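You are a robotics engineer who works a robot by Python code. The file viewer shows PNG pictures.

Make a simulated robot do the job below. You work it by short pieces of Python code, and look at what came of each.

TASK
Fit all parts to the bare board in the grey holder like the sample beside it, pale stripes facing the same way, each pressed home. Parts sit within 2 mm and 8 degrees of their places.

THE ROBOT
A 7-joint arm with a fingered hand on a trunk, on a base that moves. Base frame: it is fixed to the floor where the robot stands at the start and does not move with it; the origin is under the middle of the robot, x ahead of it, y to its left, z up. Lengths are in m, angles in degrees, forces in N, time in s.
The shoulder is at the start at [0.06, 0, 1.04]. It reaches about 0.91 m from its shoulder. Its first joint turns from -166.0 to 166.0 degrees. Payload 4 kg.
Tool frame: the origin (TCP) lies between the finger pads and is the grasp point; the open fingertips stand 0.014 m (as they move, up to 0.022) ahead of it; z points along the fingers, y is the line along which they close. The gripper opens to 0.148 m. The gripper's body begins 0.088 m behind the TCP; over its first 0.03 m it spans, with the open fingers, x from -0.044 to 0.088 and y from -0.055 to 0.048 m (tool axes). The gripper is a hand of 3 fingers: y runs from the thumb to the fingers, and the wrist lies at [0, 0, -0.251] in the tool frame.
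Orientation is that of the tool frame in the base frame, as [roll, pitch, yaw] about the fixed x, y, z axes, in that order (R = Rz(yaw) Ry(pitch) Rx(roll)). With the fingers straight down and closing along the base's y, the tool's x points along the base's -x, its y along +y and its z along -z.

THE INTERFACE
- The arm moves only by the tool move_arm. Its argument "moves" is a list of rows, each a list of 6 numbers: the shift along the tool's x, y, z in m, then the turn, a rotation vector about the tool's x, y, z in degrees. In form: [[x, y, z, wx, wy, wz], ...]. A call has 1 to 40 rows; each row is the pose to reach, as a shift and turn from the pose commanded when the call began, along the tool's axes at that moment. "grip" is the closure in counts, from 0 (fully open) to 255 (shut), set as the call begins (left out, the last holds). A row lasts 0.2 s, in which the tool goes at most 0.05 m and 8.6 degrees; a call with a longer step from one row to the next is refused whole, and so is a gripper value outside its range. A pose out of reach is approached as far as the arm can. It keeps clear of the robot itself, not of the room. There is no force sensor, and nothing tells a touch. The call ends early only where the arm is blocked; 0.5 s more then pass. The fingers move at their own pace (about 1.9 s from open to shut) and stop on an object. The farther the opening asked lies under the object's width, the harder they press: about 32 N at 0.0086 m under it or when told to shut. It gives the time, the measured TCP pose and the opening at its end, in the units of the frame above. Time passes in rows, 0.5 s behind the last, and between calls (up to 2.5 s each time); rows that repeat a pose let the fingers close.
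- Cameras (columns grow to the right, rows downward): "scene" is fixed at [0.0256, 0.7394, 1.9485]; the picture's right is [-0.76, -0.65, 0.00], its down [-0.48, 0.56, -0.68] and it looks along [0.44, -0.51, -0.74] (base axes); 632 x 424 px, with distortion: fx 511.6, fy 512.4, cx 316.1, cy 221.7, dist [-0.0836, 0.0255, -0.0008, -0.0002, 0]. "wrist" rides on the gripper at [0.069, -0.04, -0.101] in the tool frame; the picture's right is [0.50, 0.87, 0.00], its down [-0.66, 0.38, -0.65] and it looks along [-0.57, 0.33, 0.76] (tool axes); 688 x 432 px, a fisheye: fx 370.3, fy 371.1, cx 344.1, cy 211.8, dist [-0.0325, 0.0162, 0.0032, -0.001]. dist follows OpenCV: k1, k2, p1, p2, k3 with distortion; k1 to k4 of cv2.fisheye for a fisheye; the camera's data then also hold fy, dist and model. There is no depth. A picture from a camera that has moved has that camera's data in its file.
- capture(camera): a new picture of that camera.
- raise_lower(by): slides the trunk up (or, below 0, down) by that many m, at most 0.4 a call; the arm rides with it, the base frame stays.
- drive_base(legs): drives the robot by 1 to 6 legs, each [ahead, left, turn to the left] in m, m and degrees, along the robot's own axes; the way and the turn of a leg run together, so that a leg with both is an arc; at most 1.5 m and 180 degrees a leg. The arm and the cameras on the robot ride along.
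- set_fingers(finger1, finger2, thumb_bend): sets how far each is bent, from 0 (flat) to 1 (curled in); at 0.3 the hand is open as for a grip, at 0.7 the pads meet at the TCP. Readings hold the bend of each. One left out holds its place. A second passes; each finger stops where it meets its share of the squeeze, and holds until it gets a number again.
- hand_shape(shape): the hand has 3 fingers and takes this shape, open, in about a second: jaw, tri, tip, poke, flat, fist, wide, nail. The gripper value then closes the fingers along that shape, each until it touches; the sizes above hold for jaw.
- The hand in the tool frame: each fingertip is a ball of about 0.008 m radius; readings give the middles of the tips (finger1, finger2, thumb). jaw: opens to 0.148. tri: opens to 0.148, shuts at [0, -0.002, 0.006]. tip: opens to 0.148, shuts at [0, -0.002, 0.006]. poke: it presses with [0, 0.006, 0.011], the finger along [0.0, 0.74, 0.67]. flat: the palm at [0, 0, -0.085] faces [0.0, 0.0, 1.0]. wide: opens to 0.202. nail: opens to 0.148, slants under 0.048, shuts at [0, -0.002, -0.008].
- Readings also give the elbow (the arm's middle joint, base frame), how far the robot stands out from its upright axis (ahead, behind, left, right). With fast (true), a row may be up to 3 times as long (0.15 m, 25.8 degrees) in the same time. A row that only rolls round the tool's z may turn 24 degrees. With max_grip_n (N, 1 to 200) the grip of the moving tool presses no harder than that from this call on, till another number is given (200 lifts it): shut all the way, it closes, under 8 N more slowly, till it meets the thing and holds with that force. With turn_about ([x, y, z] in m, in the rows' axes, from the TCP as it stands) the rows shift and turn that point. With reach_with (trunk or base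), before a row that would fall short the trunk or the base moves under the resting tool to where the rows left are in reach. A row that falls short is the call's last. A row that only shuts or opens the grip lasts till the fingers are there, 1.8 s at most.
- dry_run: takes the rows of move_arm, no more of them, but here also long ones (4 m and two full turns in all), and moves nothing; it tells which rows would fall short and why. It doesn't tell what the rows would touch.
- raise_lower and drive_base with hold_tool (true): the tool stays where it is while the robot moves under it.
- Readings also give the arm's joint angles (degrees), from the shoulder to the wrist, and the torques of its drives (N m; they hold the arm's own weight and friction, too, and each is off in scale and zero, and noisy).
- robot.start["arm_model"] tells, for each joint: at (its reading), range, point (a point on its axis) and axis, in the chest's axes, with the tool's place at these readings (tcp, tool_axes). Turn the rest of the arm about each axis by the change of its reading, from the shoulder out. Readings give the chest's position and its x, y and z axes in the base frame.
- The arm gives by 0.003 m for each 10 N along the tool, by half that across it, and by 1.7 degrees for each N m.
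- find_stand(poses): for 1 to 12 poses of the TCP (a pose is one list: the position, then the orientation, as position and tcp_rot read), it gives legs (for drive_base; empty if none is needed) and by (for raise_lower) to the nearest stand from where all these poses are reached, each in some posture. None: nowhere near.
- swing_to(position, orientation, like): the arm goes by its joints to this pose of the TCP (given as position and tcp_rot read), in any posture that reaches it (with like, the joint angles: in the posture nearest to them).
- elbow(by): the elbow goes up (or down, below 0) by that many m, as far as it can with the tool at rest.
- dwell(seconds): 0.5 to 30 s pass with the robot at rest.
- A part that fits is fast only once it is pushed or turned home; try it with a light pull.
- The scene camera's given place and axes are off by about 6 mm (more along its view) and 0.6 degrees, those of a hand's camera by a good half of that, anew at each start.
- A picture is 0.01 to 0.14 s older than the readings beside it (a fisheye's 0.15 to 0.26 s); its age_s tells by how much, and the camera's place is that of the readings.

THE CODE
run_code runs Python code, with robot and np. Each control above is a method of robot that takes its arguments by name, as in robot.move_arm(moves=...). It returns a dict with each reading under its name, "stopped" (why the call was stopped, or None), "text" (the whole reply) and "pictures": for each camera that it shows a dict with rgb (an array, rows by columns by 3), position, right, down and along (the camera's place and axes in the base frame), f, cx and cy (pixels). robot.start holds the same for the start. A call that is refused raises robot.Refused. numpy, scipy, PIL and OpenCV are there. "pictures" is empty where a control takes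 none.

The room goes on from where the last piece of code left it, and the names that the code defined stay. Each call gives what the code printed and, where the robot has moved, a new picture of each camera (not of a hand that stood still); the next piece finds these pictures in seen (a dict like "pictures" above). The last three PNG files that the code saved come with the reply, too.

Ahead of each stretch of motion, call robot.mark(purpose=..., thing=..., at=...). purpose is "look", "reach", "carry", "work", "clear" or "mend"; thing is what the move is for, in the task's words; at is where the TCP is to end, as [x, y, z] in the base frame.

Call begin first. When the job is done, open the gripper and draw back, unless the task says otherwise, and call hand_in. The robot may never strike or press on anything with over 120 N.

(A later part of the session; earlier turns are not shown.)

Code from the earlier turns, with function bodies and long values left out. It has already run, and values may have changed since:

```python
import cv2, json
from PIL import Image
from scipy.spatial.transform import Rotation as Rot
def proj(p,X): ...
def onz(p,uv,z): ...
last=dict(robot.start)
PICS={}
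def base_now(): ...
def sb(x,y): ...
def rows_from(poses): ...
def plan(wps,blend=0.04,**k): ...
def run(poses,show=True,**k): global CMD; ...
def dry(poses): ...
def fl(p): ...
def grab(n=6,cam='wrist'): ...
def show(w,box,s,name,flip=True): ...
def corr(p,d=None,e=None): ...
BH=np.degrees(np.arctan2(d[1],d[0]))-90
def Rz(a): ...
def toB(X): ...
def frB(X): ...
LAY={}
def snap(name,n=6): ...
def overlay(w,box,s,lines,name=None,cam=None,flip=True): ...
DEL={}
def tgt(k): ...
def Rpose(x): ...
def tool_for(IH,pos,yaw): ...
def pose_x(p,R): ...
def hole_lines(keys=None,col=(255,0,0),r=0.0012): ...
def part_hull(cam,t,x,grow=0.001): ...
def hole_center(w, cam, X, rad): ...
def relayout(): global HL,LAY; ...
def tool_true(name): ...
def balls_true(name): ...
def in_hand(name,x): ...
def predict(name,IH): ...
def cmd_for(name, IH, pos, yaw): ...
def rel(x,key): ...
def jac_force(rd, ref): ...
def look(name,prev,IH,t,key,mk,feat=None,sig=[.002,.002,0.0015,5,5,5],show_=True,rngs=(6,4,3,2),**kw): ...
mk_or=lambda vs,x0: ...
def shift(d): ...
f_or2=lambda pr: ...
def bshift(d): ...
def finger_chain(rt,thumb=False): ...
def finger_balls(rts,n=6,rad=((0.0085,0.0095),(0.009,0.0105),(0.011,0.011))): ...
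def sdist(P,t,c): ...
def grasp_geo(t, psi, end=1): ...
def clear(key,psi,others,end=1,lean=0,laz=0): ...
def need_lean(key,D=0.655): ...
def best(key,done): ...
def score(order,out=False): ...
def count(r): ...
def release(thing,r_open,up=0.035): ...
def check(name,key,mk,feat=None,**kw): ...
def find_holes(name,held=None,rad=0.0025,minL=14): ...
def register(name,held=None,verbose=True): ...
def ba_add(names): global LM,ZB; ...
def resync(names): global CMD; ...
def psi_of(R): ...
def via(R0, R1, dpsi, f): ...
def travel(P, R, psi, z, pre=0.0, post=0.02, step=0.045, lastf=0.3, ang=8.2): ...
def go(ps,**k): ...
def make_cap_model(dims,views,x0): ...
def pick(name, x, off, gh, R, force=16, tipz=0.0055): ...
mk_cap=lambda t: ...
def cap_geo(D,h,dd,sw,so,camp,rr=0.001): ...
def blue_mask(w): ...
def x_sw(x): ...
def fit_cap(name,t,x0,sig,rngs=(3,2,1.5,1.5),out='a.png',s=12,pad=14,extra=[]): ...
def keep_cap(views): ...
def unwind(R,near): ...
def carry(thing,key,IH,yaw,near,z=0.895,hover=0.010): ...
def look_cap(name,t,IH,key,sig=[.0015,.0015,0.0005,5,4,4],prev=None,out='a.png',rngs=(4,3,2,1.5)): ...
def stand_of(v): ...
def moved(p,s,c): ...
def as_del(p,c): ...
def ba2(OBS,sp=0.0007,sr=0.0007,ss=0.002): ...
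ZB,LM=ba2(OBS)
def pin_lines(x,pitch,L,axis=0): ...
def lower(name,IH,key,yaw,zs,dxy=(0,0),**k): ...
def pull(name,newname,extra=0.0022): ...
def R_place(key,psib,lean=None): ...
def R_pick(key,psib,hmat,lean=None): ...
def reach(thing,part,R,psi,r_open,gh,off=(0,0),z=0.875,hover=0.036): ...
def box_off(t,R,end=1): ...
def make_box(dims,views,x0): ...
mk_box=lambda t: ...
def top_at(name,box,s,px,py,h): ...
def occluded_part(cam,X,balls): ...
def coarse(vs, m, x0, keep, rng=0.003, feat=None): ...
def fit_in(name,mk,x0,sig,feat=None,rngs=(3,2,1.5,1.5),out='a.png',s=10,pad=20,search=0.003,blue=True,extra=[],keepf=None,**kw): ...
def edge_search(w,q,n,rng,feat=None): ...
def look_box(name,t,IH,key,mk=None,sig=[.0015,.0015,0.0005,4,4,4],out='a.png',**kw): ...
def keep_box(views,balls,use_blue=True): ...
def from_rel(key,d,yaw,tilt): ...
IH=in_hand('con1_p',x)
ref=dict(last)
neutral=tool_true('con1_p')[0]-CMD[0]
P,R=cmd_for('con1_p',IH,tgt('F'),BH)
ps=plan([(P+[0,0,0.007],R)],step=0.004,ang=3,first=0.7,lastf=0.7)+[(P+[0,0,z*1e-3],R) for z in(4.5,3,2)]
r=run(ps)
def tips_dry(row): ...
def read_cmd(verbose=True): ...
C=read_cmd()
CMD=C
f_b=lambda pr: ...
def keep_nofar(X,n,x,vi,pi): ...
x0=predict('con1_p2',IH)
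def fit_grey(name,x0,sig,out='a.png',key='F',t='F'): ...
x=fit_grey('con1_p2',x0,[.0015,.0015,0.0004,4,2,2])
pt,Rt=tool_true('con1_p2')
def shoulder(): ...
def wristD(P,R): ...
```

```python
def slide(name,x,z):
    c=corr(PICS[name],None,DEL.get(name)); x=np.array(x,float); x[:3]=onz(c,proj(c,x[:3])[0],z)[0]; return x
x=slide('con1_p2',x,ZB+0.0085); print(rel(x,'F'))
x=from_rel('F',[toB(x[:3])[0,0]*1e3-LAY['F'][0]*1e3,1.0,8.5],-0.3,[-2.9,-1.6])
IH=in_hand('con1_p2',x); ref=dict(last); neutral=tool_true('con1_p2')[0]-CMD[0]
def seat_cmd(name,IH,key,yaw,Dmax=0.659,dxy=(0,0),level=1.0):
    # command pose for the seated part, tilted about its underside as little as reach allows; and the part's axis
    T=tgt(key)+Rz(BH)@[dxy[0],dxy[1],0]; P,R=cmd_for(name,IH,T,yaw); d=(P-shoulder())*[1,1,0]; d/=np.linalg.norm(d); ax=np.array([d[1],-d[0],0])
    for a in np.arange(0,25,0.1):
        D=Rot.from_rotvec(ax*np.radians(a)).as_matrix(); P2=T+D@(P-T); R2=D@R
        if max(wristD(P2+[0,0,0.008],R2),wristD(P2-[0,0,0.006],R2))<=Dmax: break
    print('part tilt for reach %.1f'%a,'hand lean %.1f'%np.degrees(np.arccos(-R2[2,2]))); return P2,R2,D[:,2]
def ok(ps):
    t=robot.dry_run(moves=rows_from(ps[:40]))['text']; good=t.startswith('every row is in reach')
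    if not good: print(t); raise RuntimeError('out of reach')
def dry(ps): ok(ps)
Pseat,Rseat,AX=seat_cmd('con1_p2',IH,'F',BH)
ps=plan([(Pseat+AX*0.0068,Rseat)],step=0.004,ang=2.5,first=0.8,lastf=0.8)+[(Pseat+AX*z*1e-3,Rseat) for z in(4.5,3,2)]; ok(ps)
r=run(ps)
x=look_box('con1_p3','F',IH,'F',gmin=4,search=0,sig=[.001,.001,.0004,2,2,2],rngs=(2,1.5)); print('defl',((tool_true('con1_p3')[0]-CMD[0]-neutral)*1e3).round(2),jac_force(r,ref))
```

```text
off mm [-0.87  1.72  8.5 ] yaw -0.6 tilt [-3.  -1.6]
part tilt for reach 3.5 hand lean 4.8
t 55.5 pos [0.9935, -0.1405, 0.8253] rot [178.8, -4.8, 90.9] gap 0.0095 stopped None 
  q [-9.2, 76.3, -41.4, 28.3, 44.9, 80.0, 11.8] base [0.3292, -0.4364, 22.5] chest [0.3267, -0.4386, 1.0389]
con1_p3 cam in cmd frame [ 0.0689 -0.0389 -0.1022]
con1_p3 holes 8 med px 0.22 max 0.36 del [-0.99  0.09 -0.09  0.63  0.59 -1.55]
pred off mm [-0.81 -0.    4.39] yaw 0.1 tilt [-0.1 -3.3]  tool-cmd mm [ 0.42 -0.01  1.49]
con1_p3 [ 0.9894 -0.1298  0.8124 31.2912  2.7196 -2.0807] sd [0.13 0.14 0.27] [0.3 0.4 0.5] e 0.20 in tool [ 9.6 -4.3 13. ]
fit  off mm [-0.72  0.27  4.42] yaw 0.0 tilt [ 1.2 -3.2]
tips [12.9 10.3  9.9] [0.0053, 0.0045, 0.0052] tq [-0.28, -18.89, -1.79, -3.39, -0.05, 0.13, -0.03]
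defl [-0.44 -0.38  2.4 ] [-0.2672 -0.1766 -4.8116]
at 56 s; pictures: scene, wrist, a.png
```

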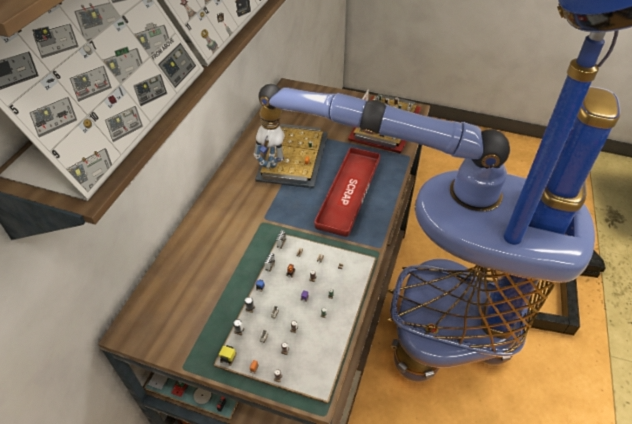

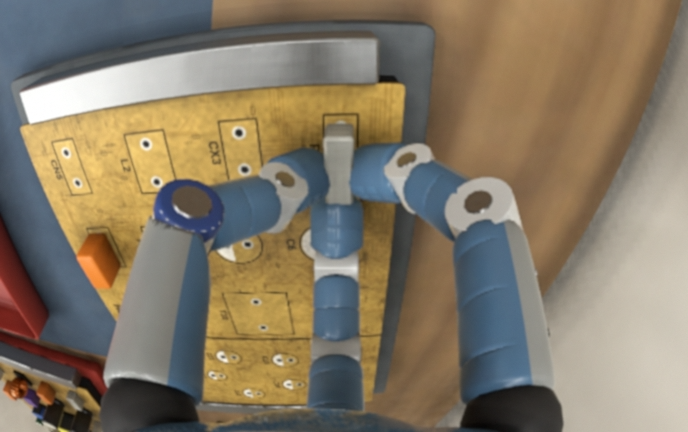

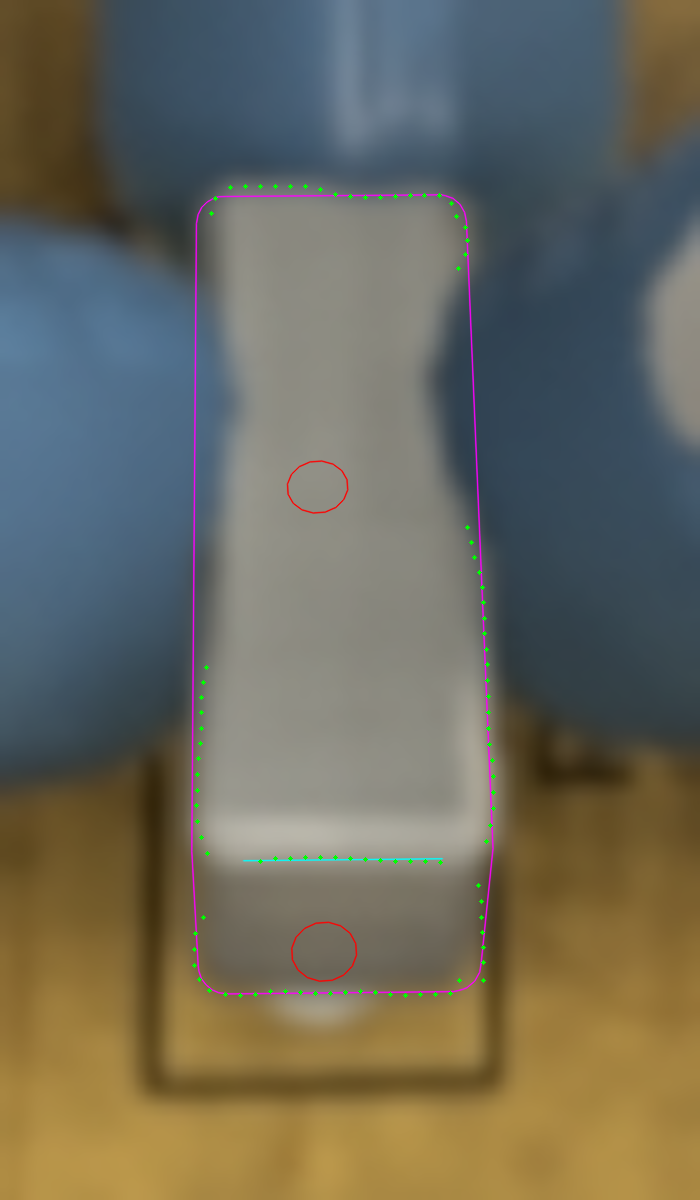

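```python
IH=in_hand('con1_p3',x); neutral=np.array([0.0008,0.0003,-0.0003]); dx=Rz(BH)@[0.0006,0,0]
robot.mark(purpose='work',thing='grey resistor block',at=fl(Pseat+neutral))
ps=[(Pseat+dx*f+[0,0,z*1e-3],Rseat) for z,f in((0,1),(-2,1),(-3.8,1),(-5,1),(-5.2,1))]; ok(ps); r=run(ps)
x=look_box('con1_p4','F',IH,'F',gmin=4,search=0,sig=[.001,.001,.0004,2,2,2],rngs=(2,1.5)); print('defl',((tool_true('con1_p4')[0]-CMD[0]-neutral)*1e3).round(2),jac_force(r,ref))
```

```text
t 57.0 pos [0.9927, -0.1404, 0.8222] rot [178.8, -4.8, 90.9] gap 0.0114 stopped None 
  q [-8.8, 76.9, -41.2, 27.3, 44.8, 80.1, 12.2] base [0.3292, -0.4364, 22.5] chest [0.3267, -0.4384, 1.0389]
con1_p4 cam in cmd frame [ 0.0672 -0.0398 -0.1081]
con1_p4 holes 6 med px 0.11 max 0.38 del [-0.13 -0.88 -0.67  0.86  0.28 -1.28]
pred off mm [-0.84  0.17  2.8 ] yaw 0.0 tilt [ 1.3 -3.3]  tool-cmd mm [-0.26 -0.54  7.06]
con1_p4 [ 0.9892 -0.1303  0.8115 30.1305  2.3259 -0.3202] sd [0.18 0.22 0.42] [0.3 0.5 0.8] e 0.14 in tool [ 9.3 -4.5 12.3]
fit  off mm [-1.18 -0.06  3.53] yaw -1.2 tilt [ 1.8 -1.5]
tips [12.7 10.3 10.5] [0.0039, 0.0045, 0.004] tq [-0.24, -10.75, -1.08, -1.22, -0.16, -0.21, -0.01]
defl [-1.06 -0.84  7.36] [  2.4894   1.0497 -17.6698]
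at 57 s; pictures: scene, wrist, a.png
```

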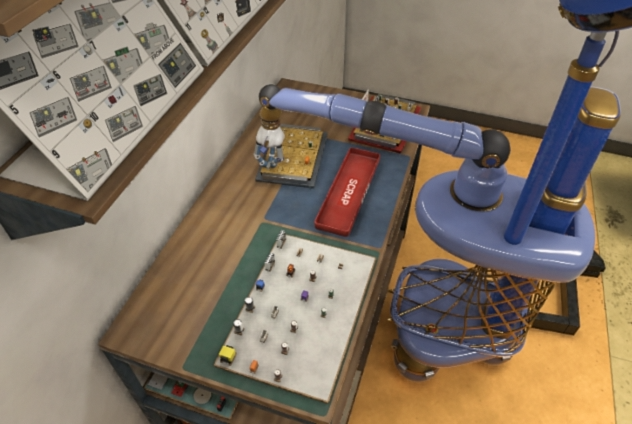

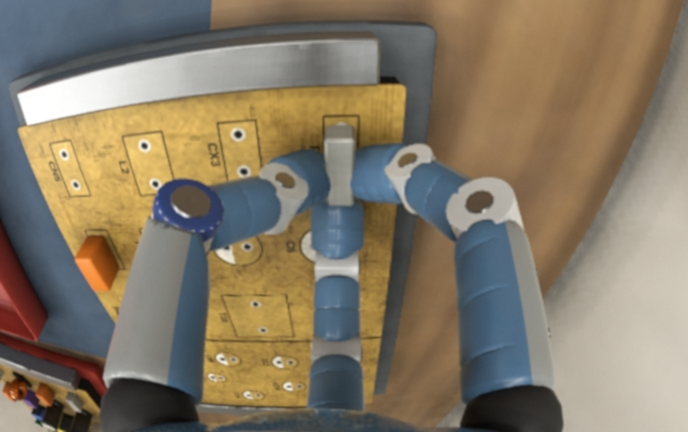

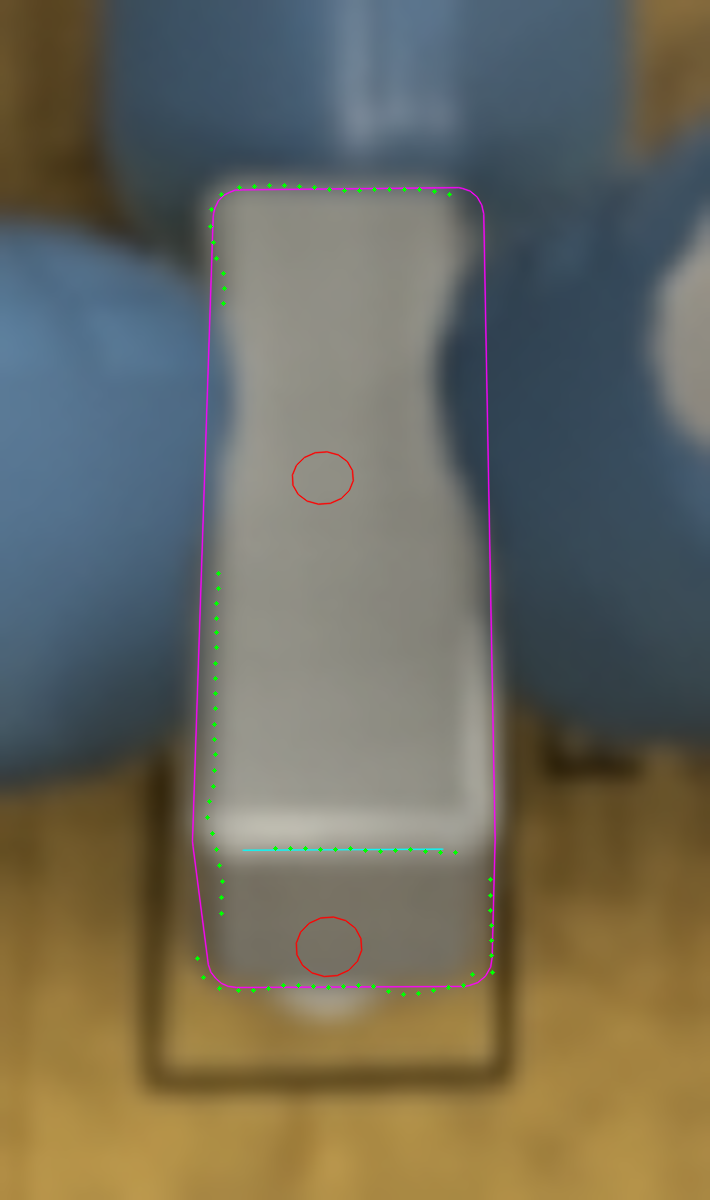

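```python
for n in('con1_p3','con1_p4','or1_p6','G1_p4'):
    p,Rt=tool_true(n); T=np.array(PICS[n]['read']['fingertips'])@Rt.T+p; print(n,'TCP over board %.1f'%((p[2]-ZB)*1e3),'tip centres',((T[:,2]-ZB)*1e3).round(1),'axis',(Rz(BH).T@Rt[:,2]*57.3).round(1))
Image.fromarray(np.hstack([overlay(PICS[n],(265,105,415,225),6,[],None) for n in('con1_p3','con1_p4')])).save('a.png')
sg=grab(6,'scene'); show(sg,(240,130,300,190),16,'b.png',False)
```

```text
con1_p3 TCP over board 16.7 tip centres [12.5 11.6 11.3] axis [  3.3   3.5 -57.1]
con1_p4 TCP over board 15.1 tip centres [12.2 10.  11. ] axis [  3.5   3.6 -57.1]
or1_p6 TCP over board 14.5 tip centres [11.9  9.9 10.5] axis [  2.4   6.  -56.9]
G1_p4 TCP over board 17.4 tip centres [12.4 11.9 13.1] axis [ -0.5  -1.4 -57.3]
at 57 s; pictures: a.png, b.png
```

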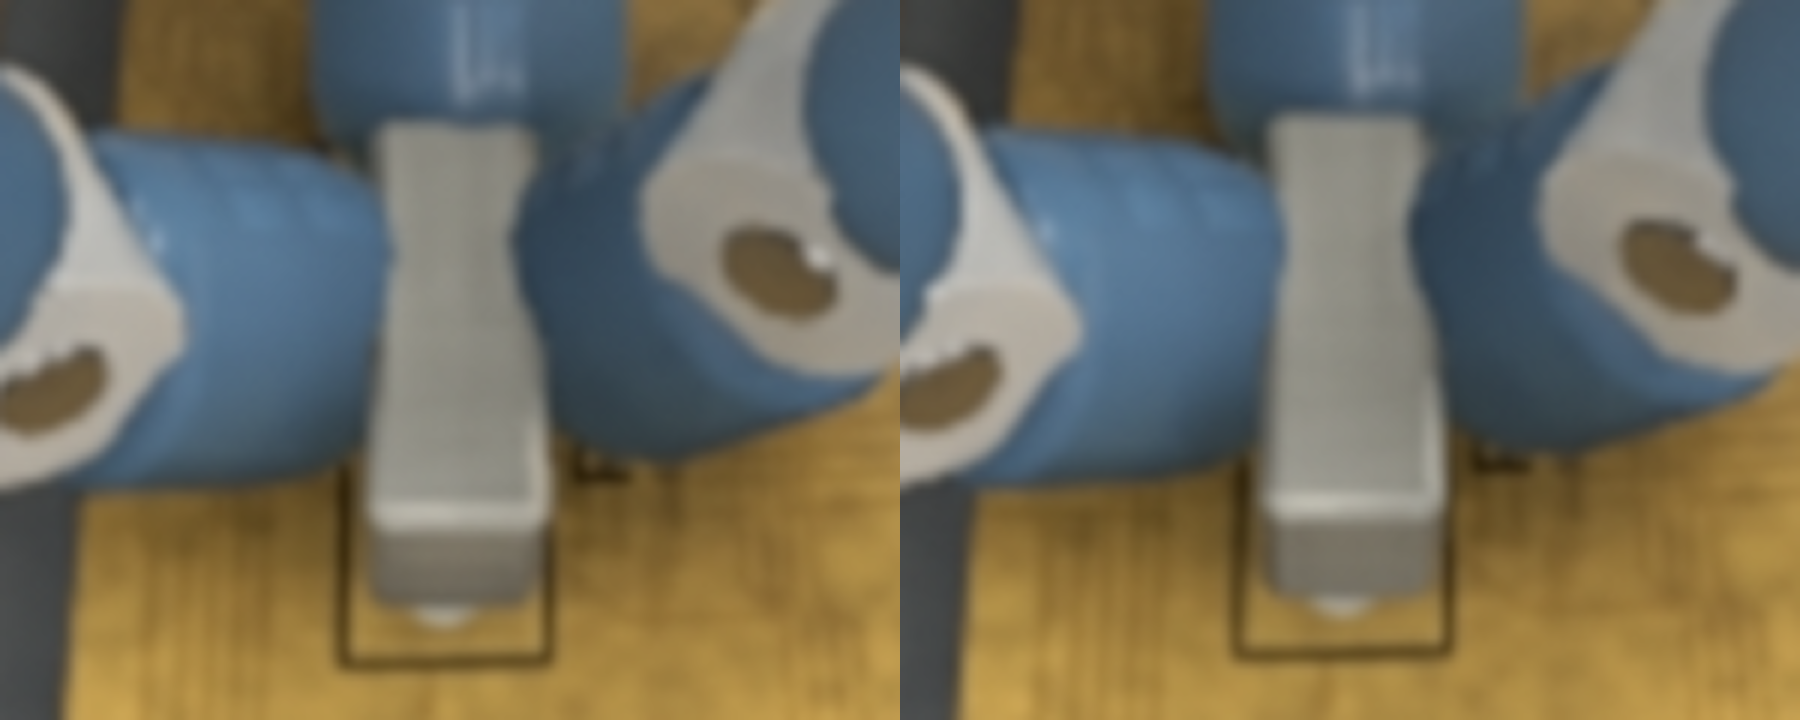

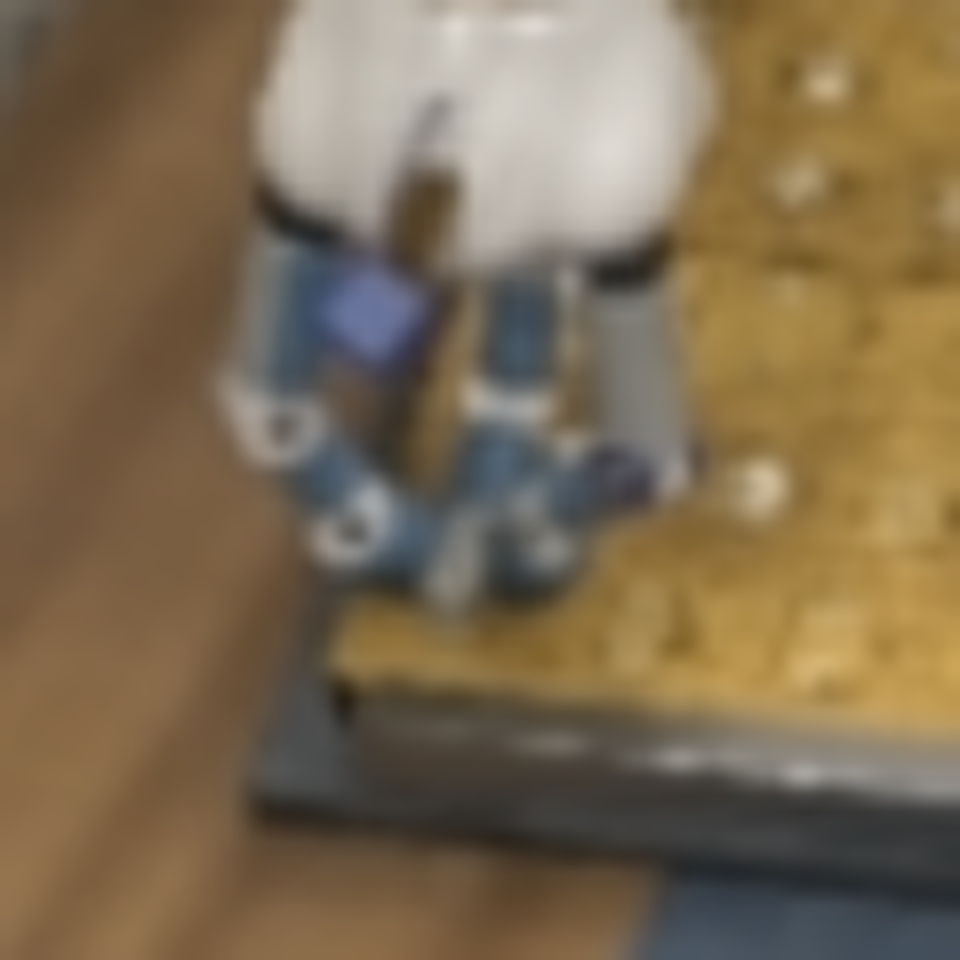

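```python
robot.mark(purpose='mend',thing='grey resistor block',at=fl(Pseat+[0,0,0.006]))
Pseat=Pseat+Rz(BH)@[0.0007,-0.0004,0]
ps=[(CMD[0]+[0,0,0.005],Rseat),(CMD[0]+[0,0,0.010],Rseat),(Pseat+AX*0.0068,Rseat)]; ok(ps); r=run(ps)
x=look_box('con1_p5','F',IH,'F',gmin=4,search=0,sig=[.001,.001,.0004,2,2,2],rngs=(2,1.5)); print('defl',((tool_true('con1_p5')[0]-CMD[0]-neutral)*1e3).round(2),jac_force(r,ref))
Image.fromarray(np.hstack([overlay(PICS[n],(310,105,370,215),8,[],None) for n in('con1_p3','con1_p4','con1_p5')])).save('b.png')
```

```text
t 58.1 pos [0.9959, -0.1405, 0.8259] rot [178.9, -4.7, 90.9] gap 0.01 stopped None 
  q [-8.9, 76.3, -41.2, 27.6, 44.6, 80.4, 12.2] base [0.3292, -0.4364, 22.5] chest [0.3275, -0.4378, 1.0384]
con1_p5 cam in cmd frame [ 0.0677 -0.0385 -0.0997]
con1_p5 holes 8 med px 0.17 max 0.34 del [-1.04 -2.22  0.12  0.73 -0.1   0.05]
pred off mm [-0.51  0.36  5.13] yaw 0.1 tilt [ 1.2 -3.1]  tool-cmd mm [ 0.04  0.31 -2.57]
con1_p5 [ 0.9894 -0.1294  0.8132 31.5961  1.0114 -3.4049] sd [0.18 0.17 0.27] [0.4 0.6 0.9] e 0.21 in tool [ 9.7 -4.5 13. ]
fit  off mm [-0.56  0.59  5.15] yaw 0.3 tilt [-0.9 -3.4]
tips [13.2 10.3 10.1] [0.005, 0.0045, 0.0053] tq [0.07, -23.56, -2.71, -5.6, 0.03, -0.16, 0.0]
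defl [-0.76  0.01 -2.27] [ 1.2098 -0.051   1.9679]
at 58 s; pictures: scene, wrist, a.png, b.png
```

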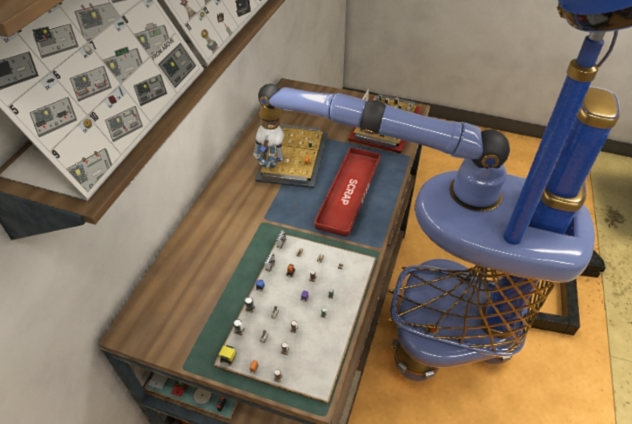

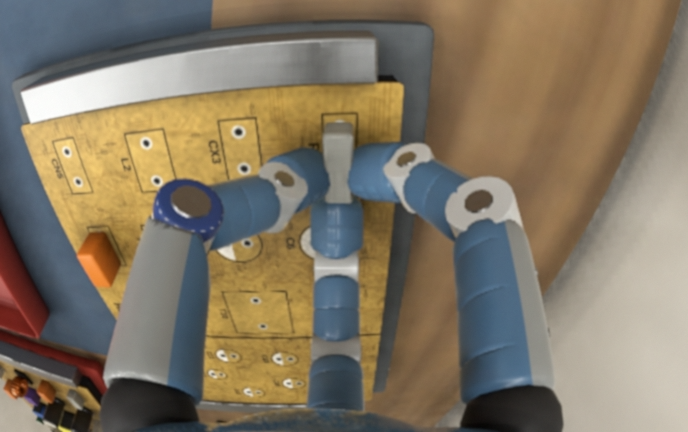

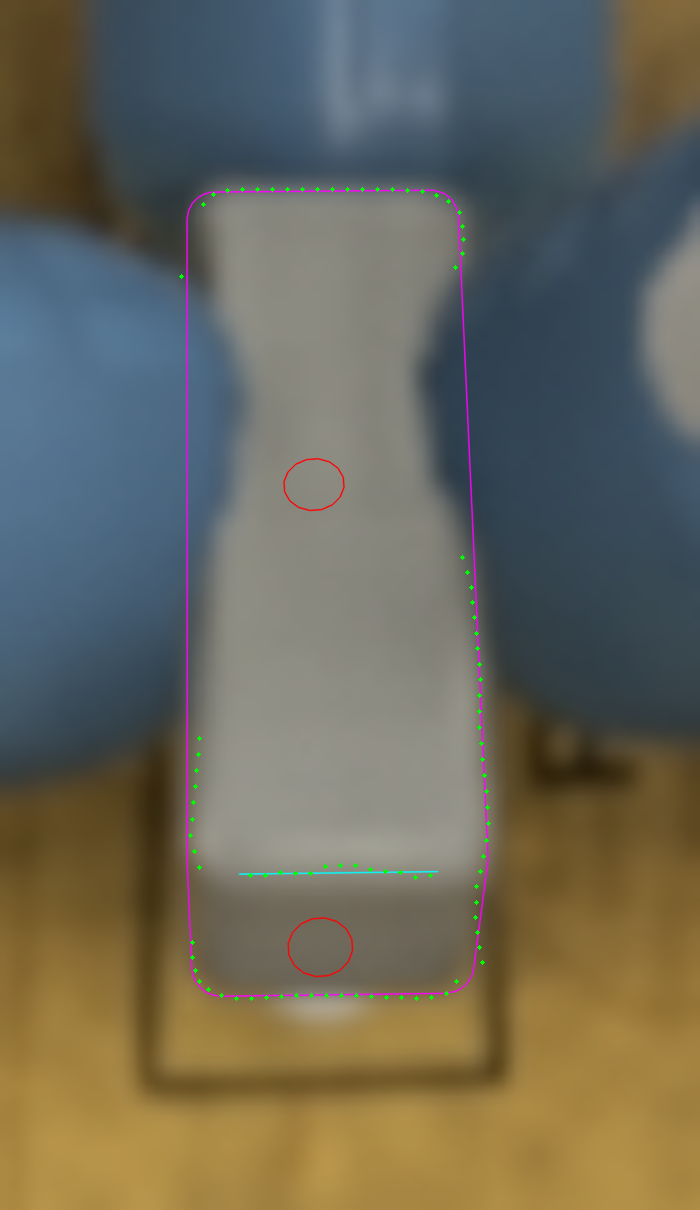

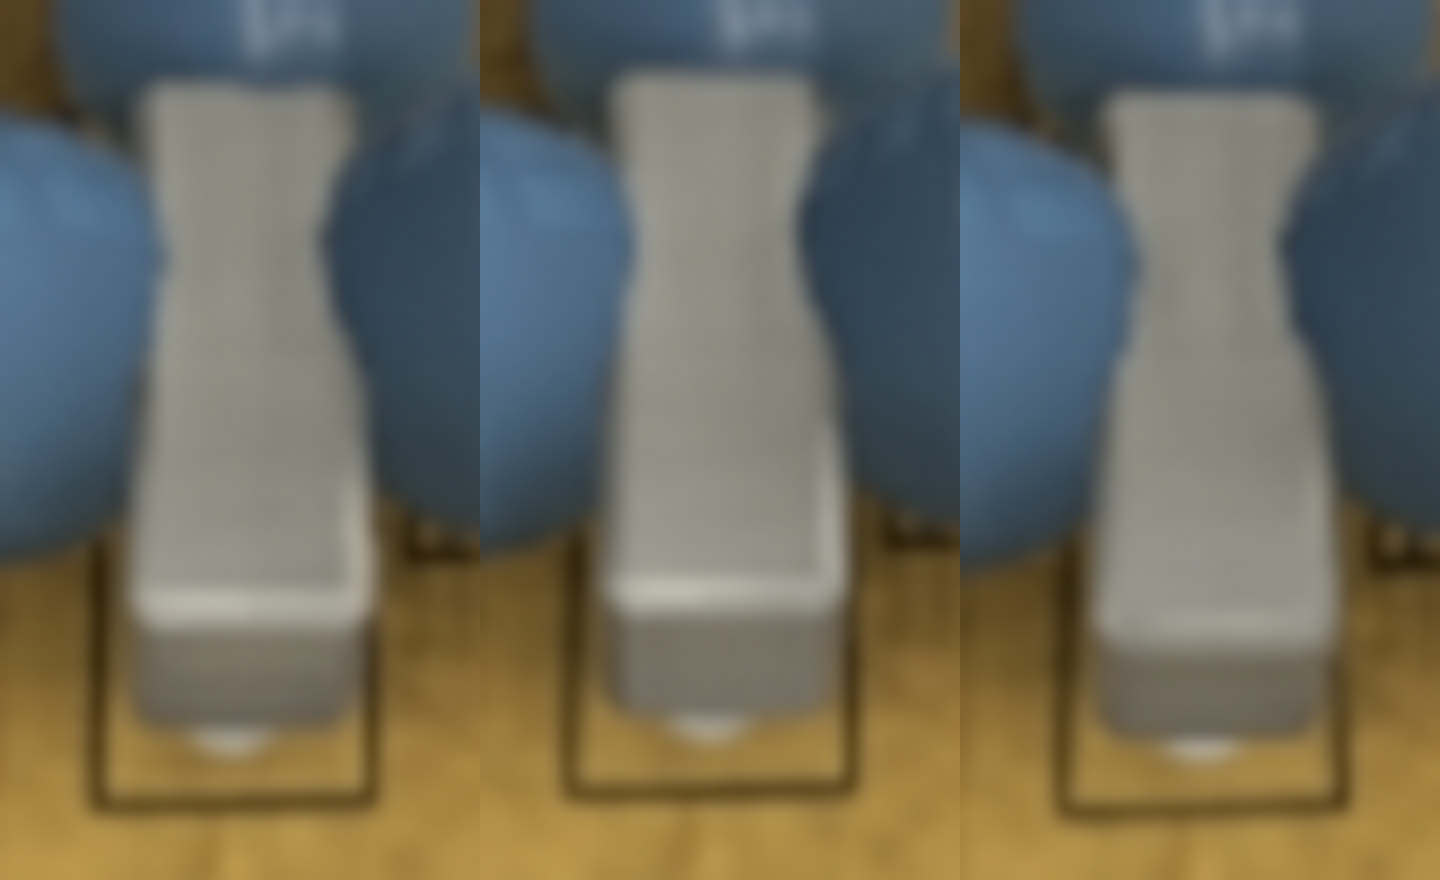

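```python
zs=tool_true('con1_p5')[0].copy()
robot.mark(purpose='work',thing='grey resistor block',at=fl(zs))
r=run([bshift([0,0,0.0015])])
x=look_box('con1_p6','F',in_hand('con1_p5',x),'F',gmin=4,search=0.001,sig=[.001,.001,.0004,2,2,2],rngs=(2,1.5),out=None); print('rose',((tool_true('con1_p6')[0]-zs)*1e3).round(2),'defl',((tool_true('con1_p6')[0]-CMD[0]-neutral)*1e3).round(2),jac_force(r,ref))
Image.fromarray(np.hstack([overlay(PICS[n],(310,105,370,215),8,[],None) for n in('con1_p4','con1_p5','con1_p6')])).save('b.png')
```

```text
t 58.8 pos [0.9941, -0.1405, 0.8296] rot [178.8, -4.7, 90.9] gap 0.0099 stopped None 
  q [-8.8, 76.2, -41.2, 27.3, 44.5, 80.7, 12.3] base [0.3292, -0.4364, 22.5] chest [0.3274, -0.4379, 1.0385]
con1_p6 cam in cmd frame [ 0.0684 -0.0395 -0.1012]
con1_p6 holes 10 med px 0.12 max 0.32 del [-0.37 -0.84  0.67  0.74  0.03 -0.17]
pred off mm [-0.3   0.2   8.58] yaw 0.3 tilt [-0.9 -3.5]  tool-cmd mm [ 0.44  0.09 -0.63]
con1_p6 [ 0.9892 -0.1295  0.8171 32.0978  1.5845 -2.1893] sd [0.15 0.25 0.43] [0.3 0.6 0.5] e 0.19 in tool [ 9.9 -5.  12.5]
fit  off mm [-0.72  0.6   9.13] yaw 0.8 tilt [ 0.2 -2.7]
tips [13.2 10.3 10.1] [0.005, 0.0045, 0.0053] tq [0.03, -21.65, -2.31, -5.05, 0.08, -0.05, -0.03]
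rose [ 0.4  -0.22  3.43] defl [-0.36 -0.21 -0.33] [ 1.1462  0.162  -0.8602]
at 59 s; pictures: scene, wrist, b.png
```

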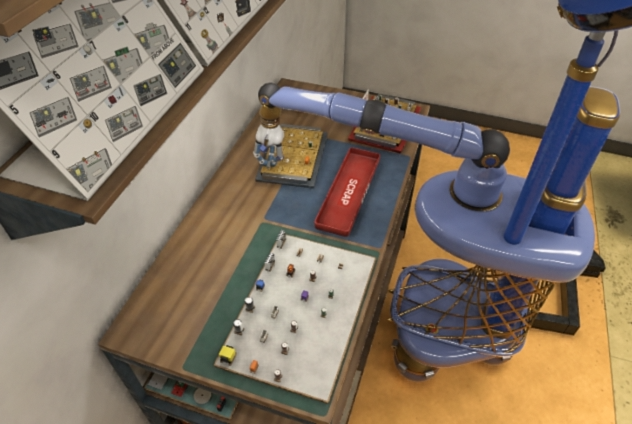

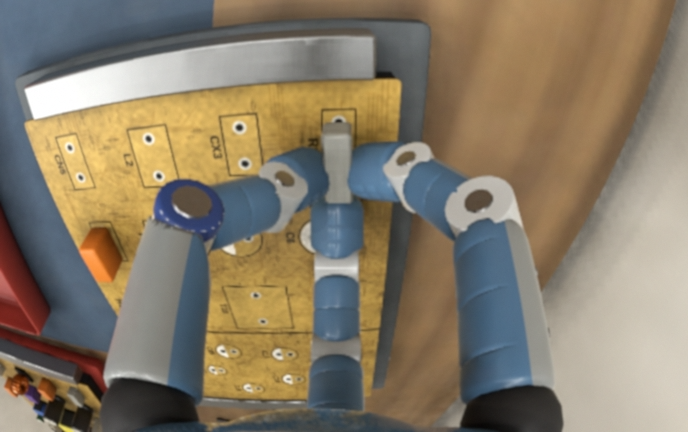

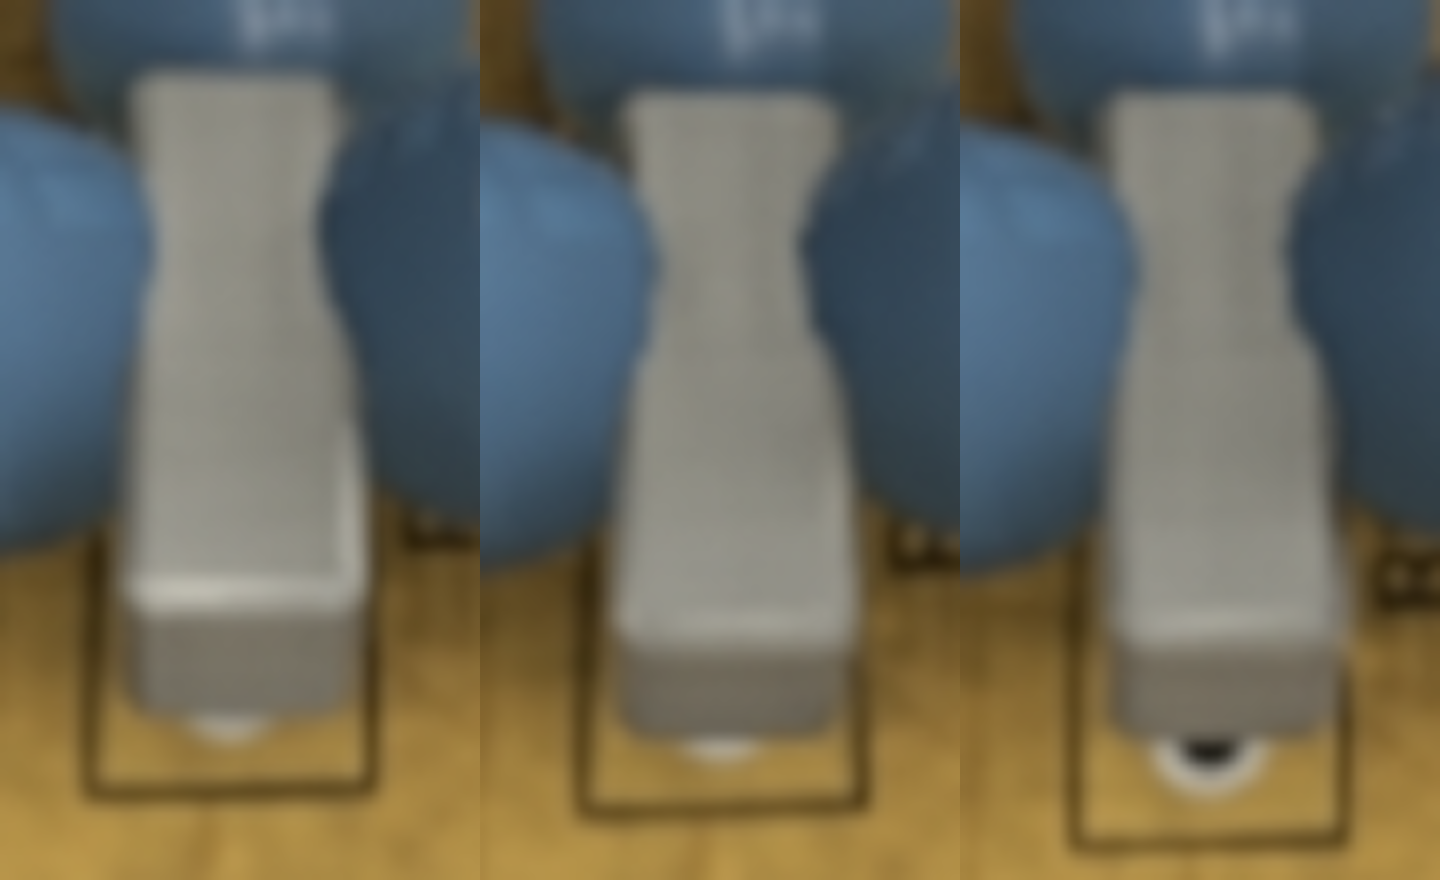

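```python
x=from_rel('F',[-0.8,0.35,8.6],0.5,[-0.3,-3.0]); IH=in_hand('con1_p6',x); ref=dict(last); neutral=tool_true('con1_p6')[0]-CMD[0]
Pseat,Rseat,AX=seat_cmd('con1_p6',IH,'F',BH); print((Pseat-CMD[0])@Rz(BH)*1e3)
robot.mark(purpose='mend',thing='grey resistor block',at=fl(Pseat+neutral))
dx=Rz(BH)@[0.0005,0,0]
ps=[(Pseat+AX*z*1e-3,Rseat) for z in(7,5,3)]+[(Pseat+dx*f+[0,0,z*1e-3],Rseat) for z,f in((1,.3),(-1,.6),(-3,.8),(-4.5,1),(-5,1),(-5.2,1),(-5.3,1),(-5.4,1))]; ok(ps); r=run(ps)
x=look_box('con1_p7','F',IH,'F',gmin=4,search=0.001,sig=[.001,.001,.0004,2,2,2],rngs=(2,1.5),out=None); print('defl',((tool_true('con1_p7')[0]-CMD[0]-neutral)*1e3).round(2),jac_force(r,ref))
def tips_h(n):
    p,Rt=tool_true(n); T=np.array(PICS[n]['read']['fingertips'])@Rt.T+p; print(n,'TCP over board %.1f'%((p[2]-ZB)*1e3),'tip centres',((T[:,2]-ZB)*1e3).round(1))
tips_h('con1_p7')
Image.fromarray(np.hstack([overlay(PICS[n],(310,105,370,215),8,[],None) for n in('con1_p4','con1_p6','con1_p7')])).save('b.png')
```

```text
part tilt for reach 3.0 hand lean 4.8
[ 0.6708 -0.3242 -8.614 ]
t 61.5 pos [0.9951, -0.1413, 0.8243] rot [178.8, -4.8, 90.4] gap 0.0109 stopped None 
  q [-8.6, 77.0, -40.9, 26.8, 44.5, 80.3, 13.0] base [0.3292, -0.4364, 22.5] chest [0.3264, -0.4389, 1.0392]
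con1_p7 cam in cmd frame [ 0.0678 -0.0414 -0.1097]
con1_p7 holes 6 med px 0.06 max 0.27 del [ 0.39 -0.69  0.53  0.53  0.19 -0.43]
pred off mm [-1.05  0.33  3.  ] yaw -0.1 tilt [-0.2 -3.1]  tool-cmd mm [-1.04 -0.48  7.74]
con1_p7 [ 0.9902 -0.1315  0.8103 28.5679 -8.0954 -7.879 ] sd [0.22 0.17 0.28] [0.4 0.8 1.1] e 0.19 in tool [ 7.9 -3.9 13.6]
fit  off mm [-0.99 -1.64  2.25] yaw -2.7 tilt [-11.   -2.5]
tips [12.4 10.3  9.4] [0.0054, 0.0045, 0.004] tq [-0.51, -10.92, -0.79, -1.02, -0.05, -0.37, -0.05]
defl [-1.48 -0.57  8.38] [  1.2593   1.3043 -16.7741]
con1_p7 TCP over board 15.2 tip centres [10.9 10.1 11.1]
at 62 s; pictures: scene, wrist, b.png
```

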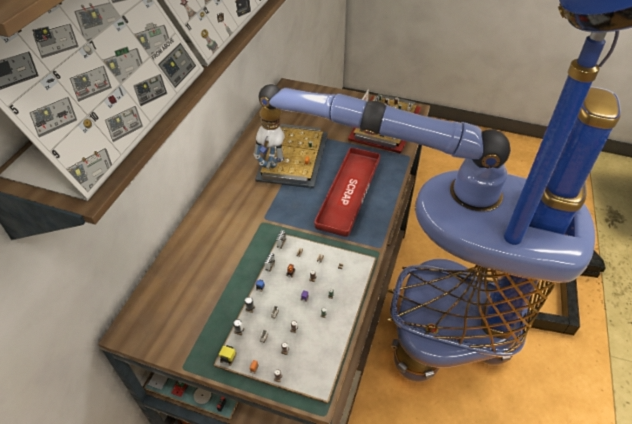

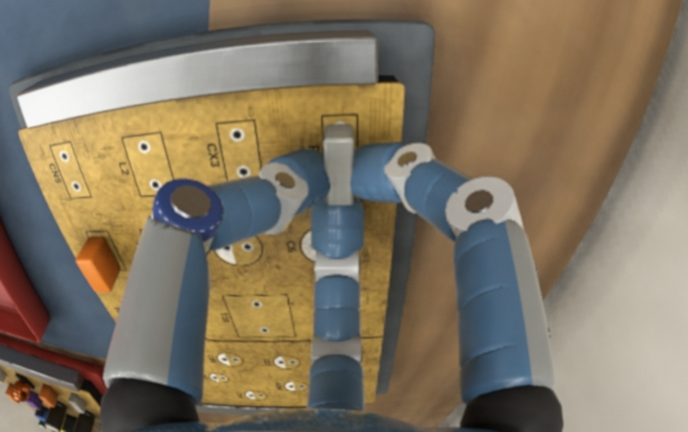

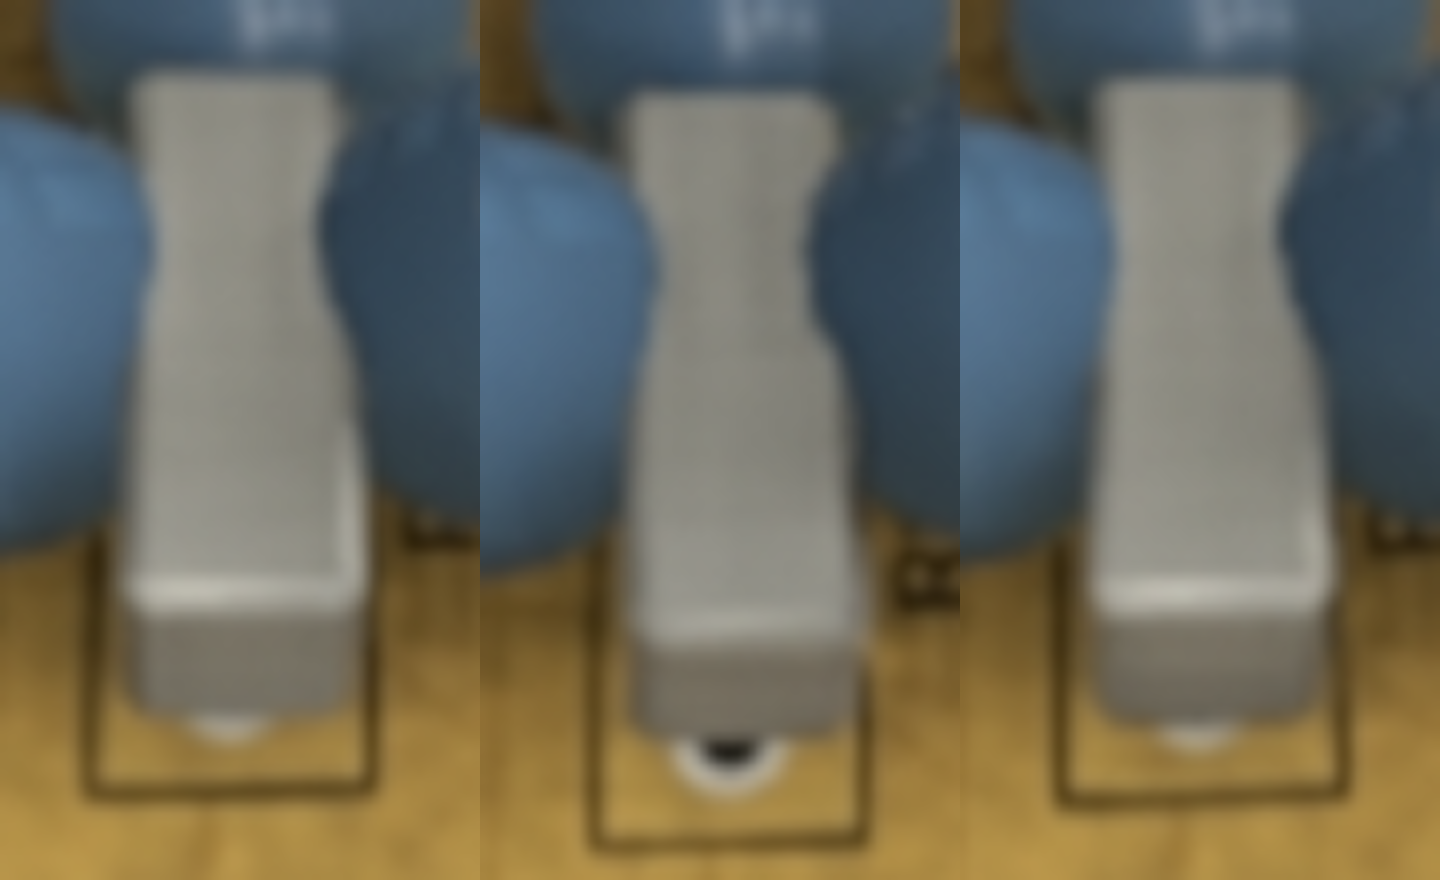

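```python
robot.mark(purpose='mend',thing='grey resistor block',at=fl(tool_true('con1_p7')[0]+[0,0,0.017]))
d=tool_true('con1_p7')[0]-CMD[0]-neutral
ps=[bshift(d*0.5),bshift(d+[0,0,0.0003])]; ok(ps); run(ps,show=False)
ps=[tuple(CMD)]+plan([bshift([0,0,0.017])],step=0.012,first=0.5,lastf=0.5); ok(ps); r=run(ps,grip=count(0.018))
w=snap('con1_r'); register('con1_r'); tips_h('con1_r')
x=fit_in('con1_r',mk_box('F'),from_rel('F',[-0.5,0,4],0,[0,-2]),[.001,.001,.003,2,4,4],extra=hole_lines(['F']),gmin=4,search=0.001); print(rel(x,'F'))
show(w,(300,85,380,205),9,'b.png')
```

```text
t 64.3 pos [0.9937, -0.1409, 0.8415] rot [178.8, -4.6, 90.3] gap 0.0203 stopped None 
  q [-8.5, 75.5, -40.8, 26.3, 43.8, 82.0, 13.4] base [0.3292, -0.4364, 22.5] chest [0.3277, -0.4386, 1.0381]
con1_r cam in cmd frame [ 0.0682 -0.0384 -0.1012]
con1_r holes 10 med px 0.12 max 0.36 del [-0.92 -1.42  0.07  1.18  0.11 -0.9 ]
con1_r TCP over board 32.6 tip centres [28.2 24.9 25.9]
con1_r [ 0.9915 -0.1313  0.805  31.4454  6.2851 -3.4439] sd [0.22 0.28 0.88] [0.2 0.7 0.8] e 0.21 in tool [ 6.  -3.3 36.1]
off mm [ 0.28 -2.17 -2.97] yaw 0.2 tilt [ 3.6 -6.2]
at 64 s; pictures: scene, wrist, a.png, b.png
```

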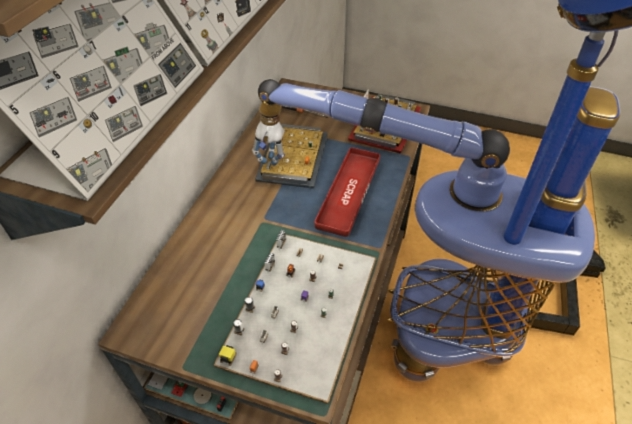

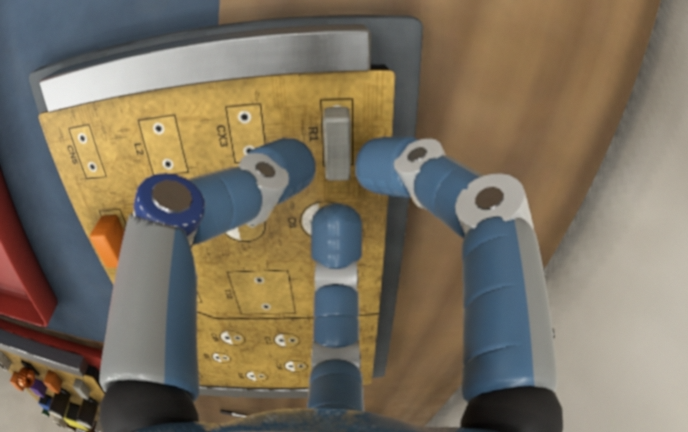

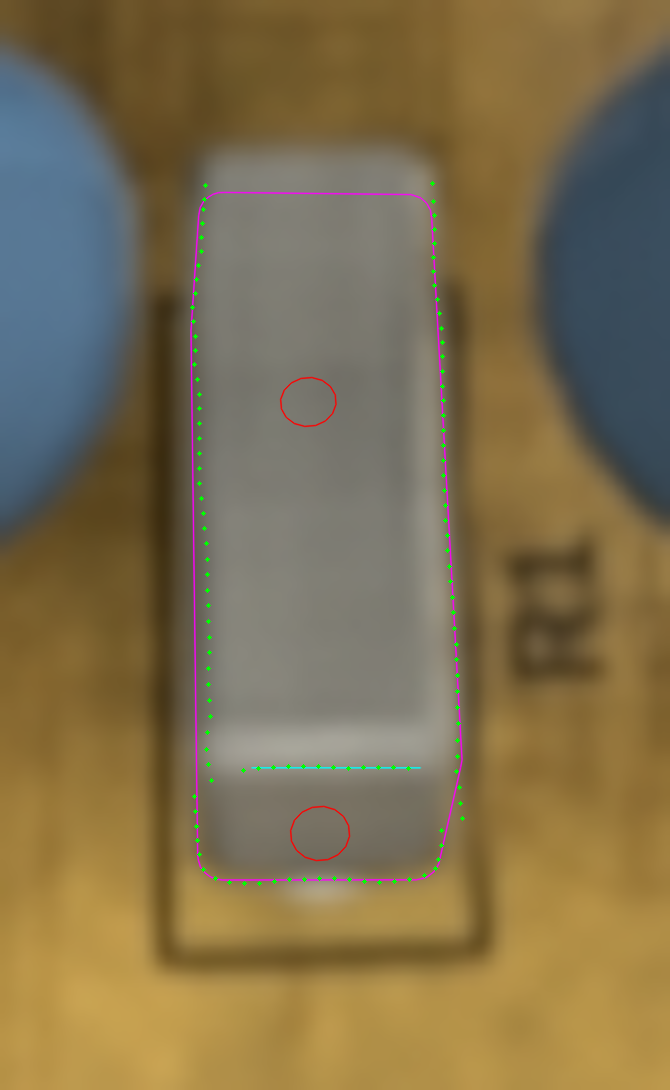

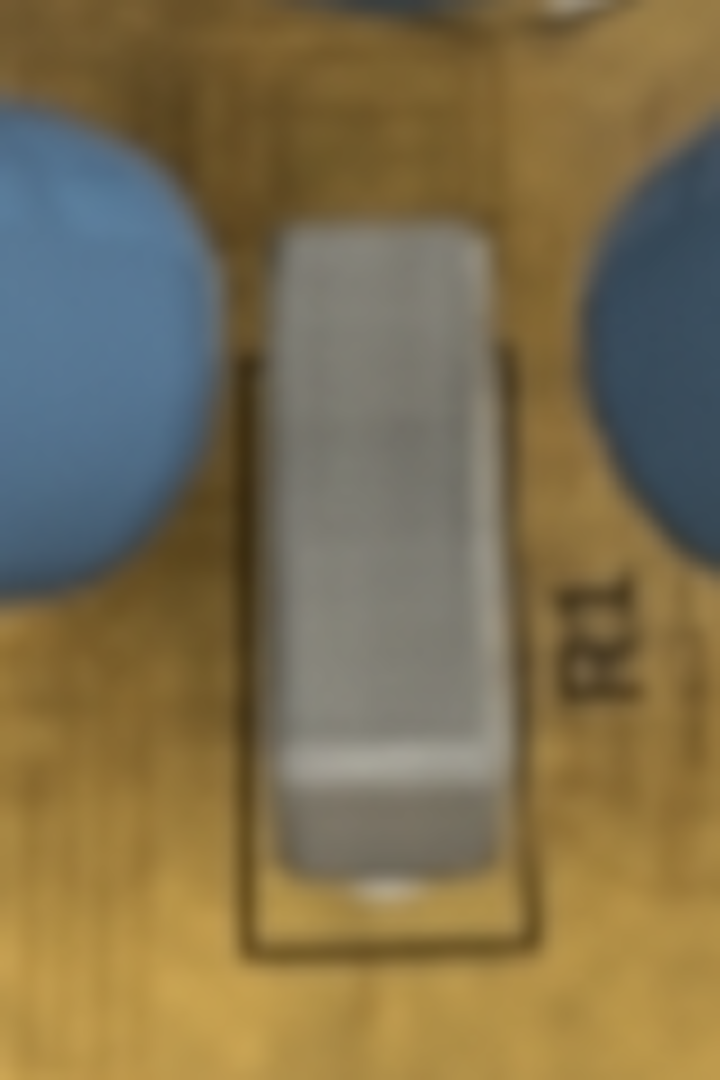

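```python
x=fit_in('con1_r',mk_box('F'),from_rel('F',[-0.2,0,4.5],0,[1,-2]),[.001,.001,.001,2,4,3],extra=hole_lines(['F']),gmin=4,search=0,rngs=(4,3,2,1.5)); print(rel(x,'F'))
```

```text
con1_r [ 0.9901 -0.129   0.8127 30.6061  5.0837 -3.799 ] sd [0.17 0.2  0.47] [0.3 0.5 0.6] e 0.21 in tool [ 9.  -4.5 28.7]
off mm [0.31 0.59 4.65] yaw -0.7 tilt [ 2.4 -5.9]
at 64 s; pictures: a.png
```

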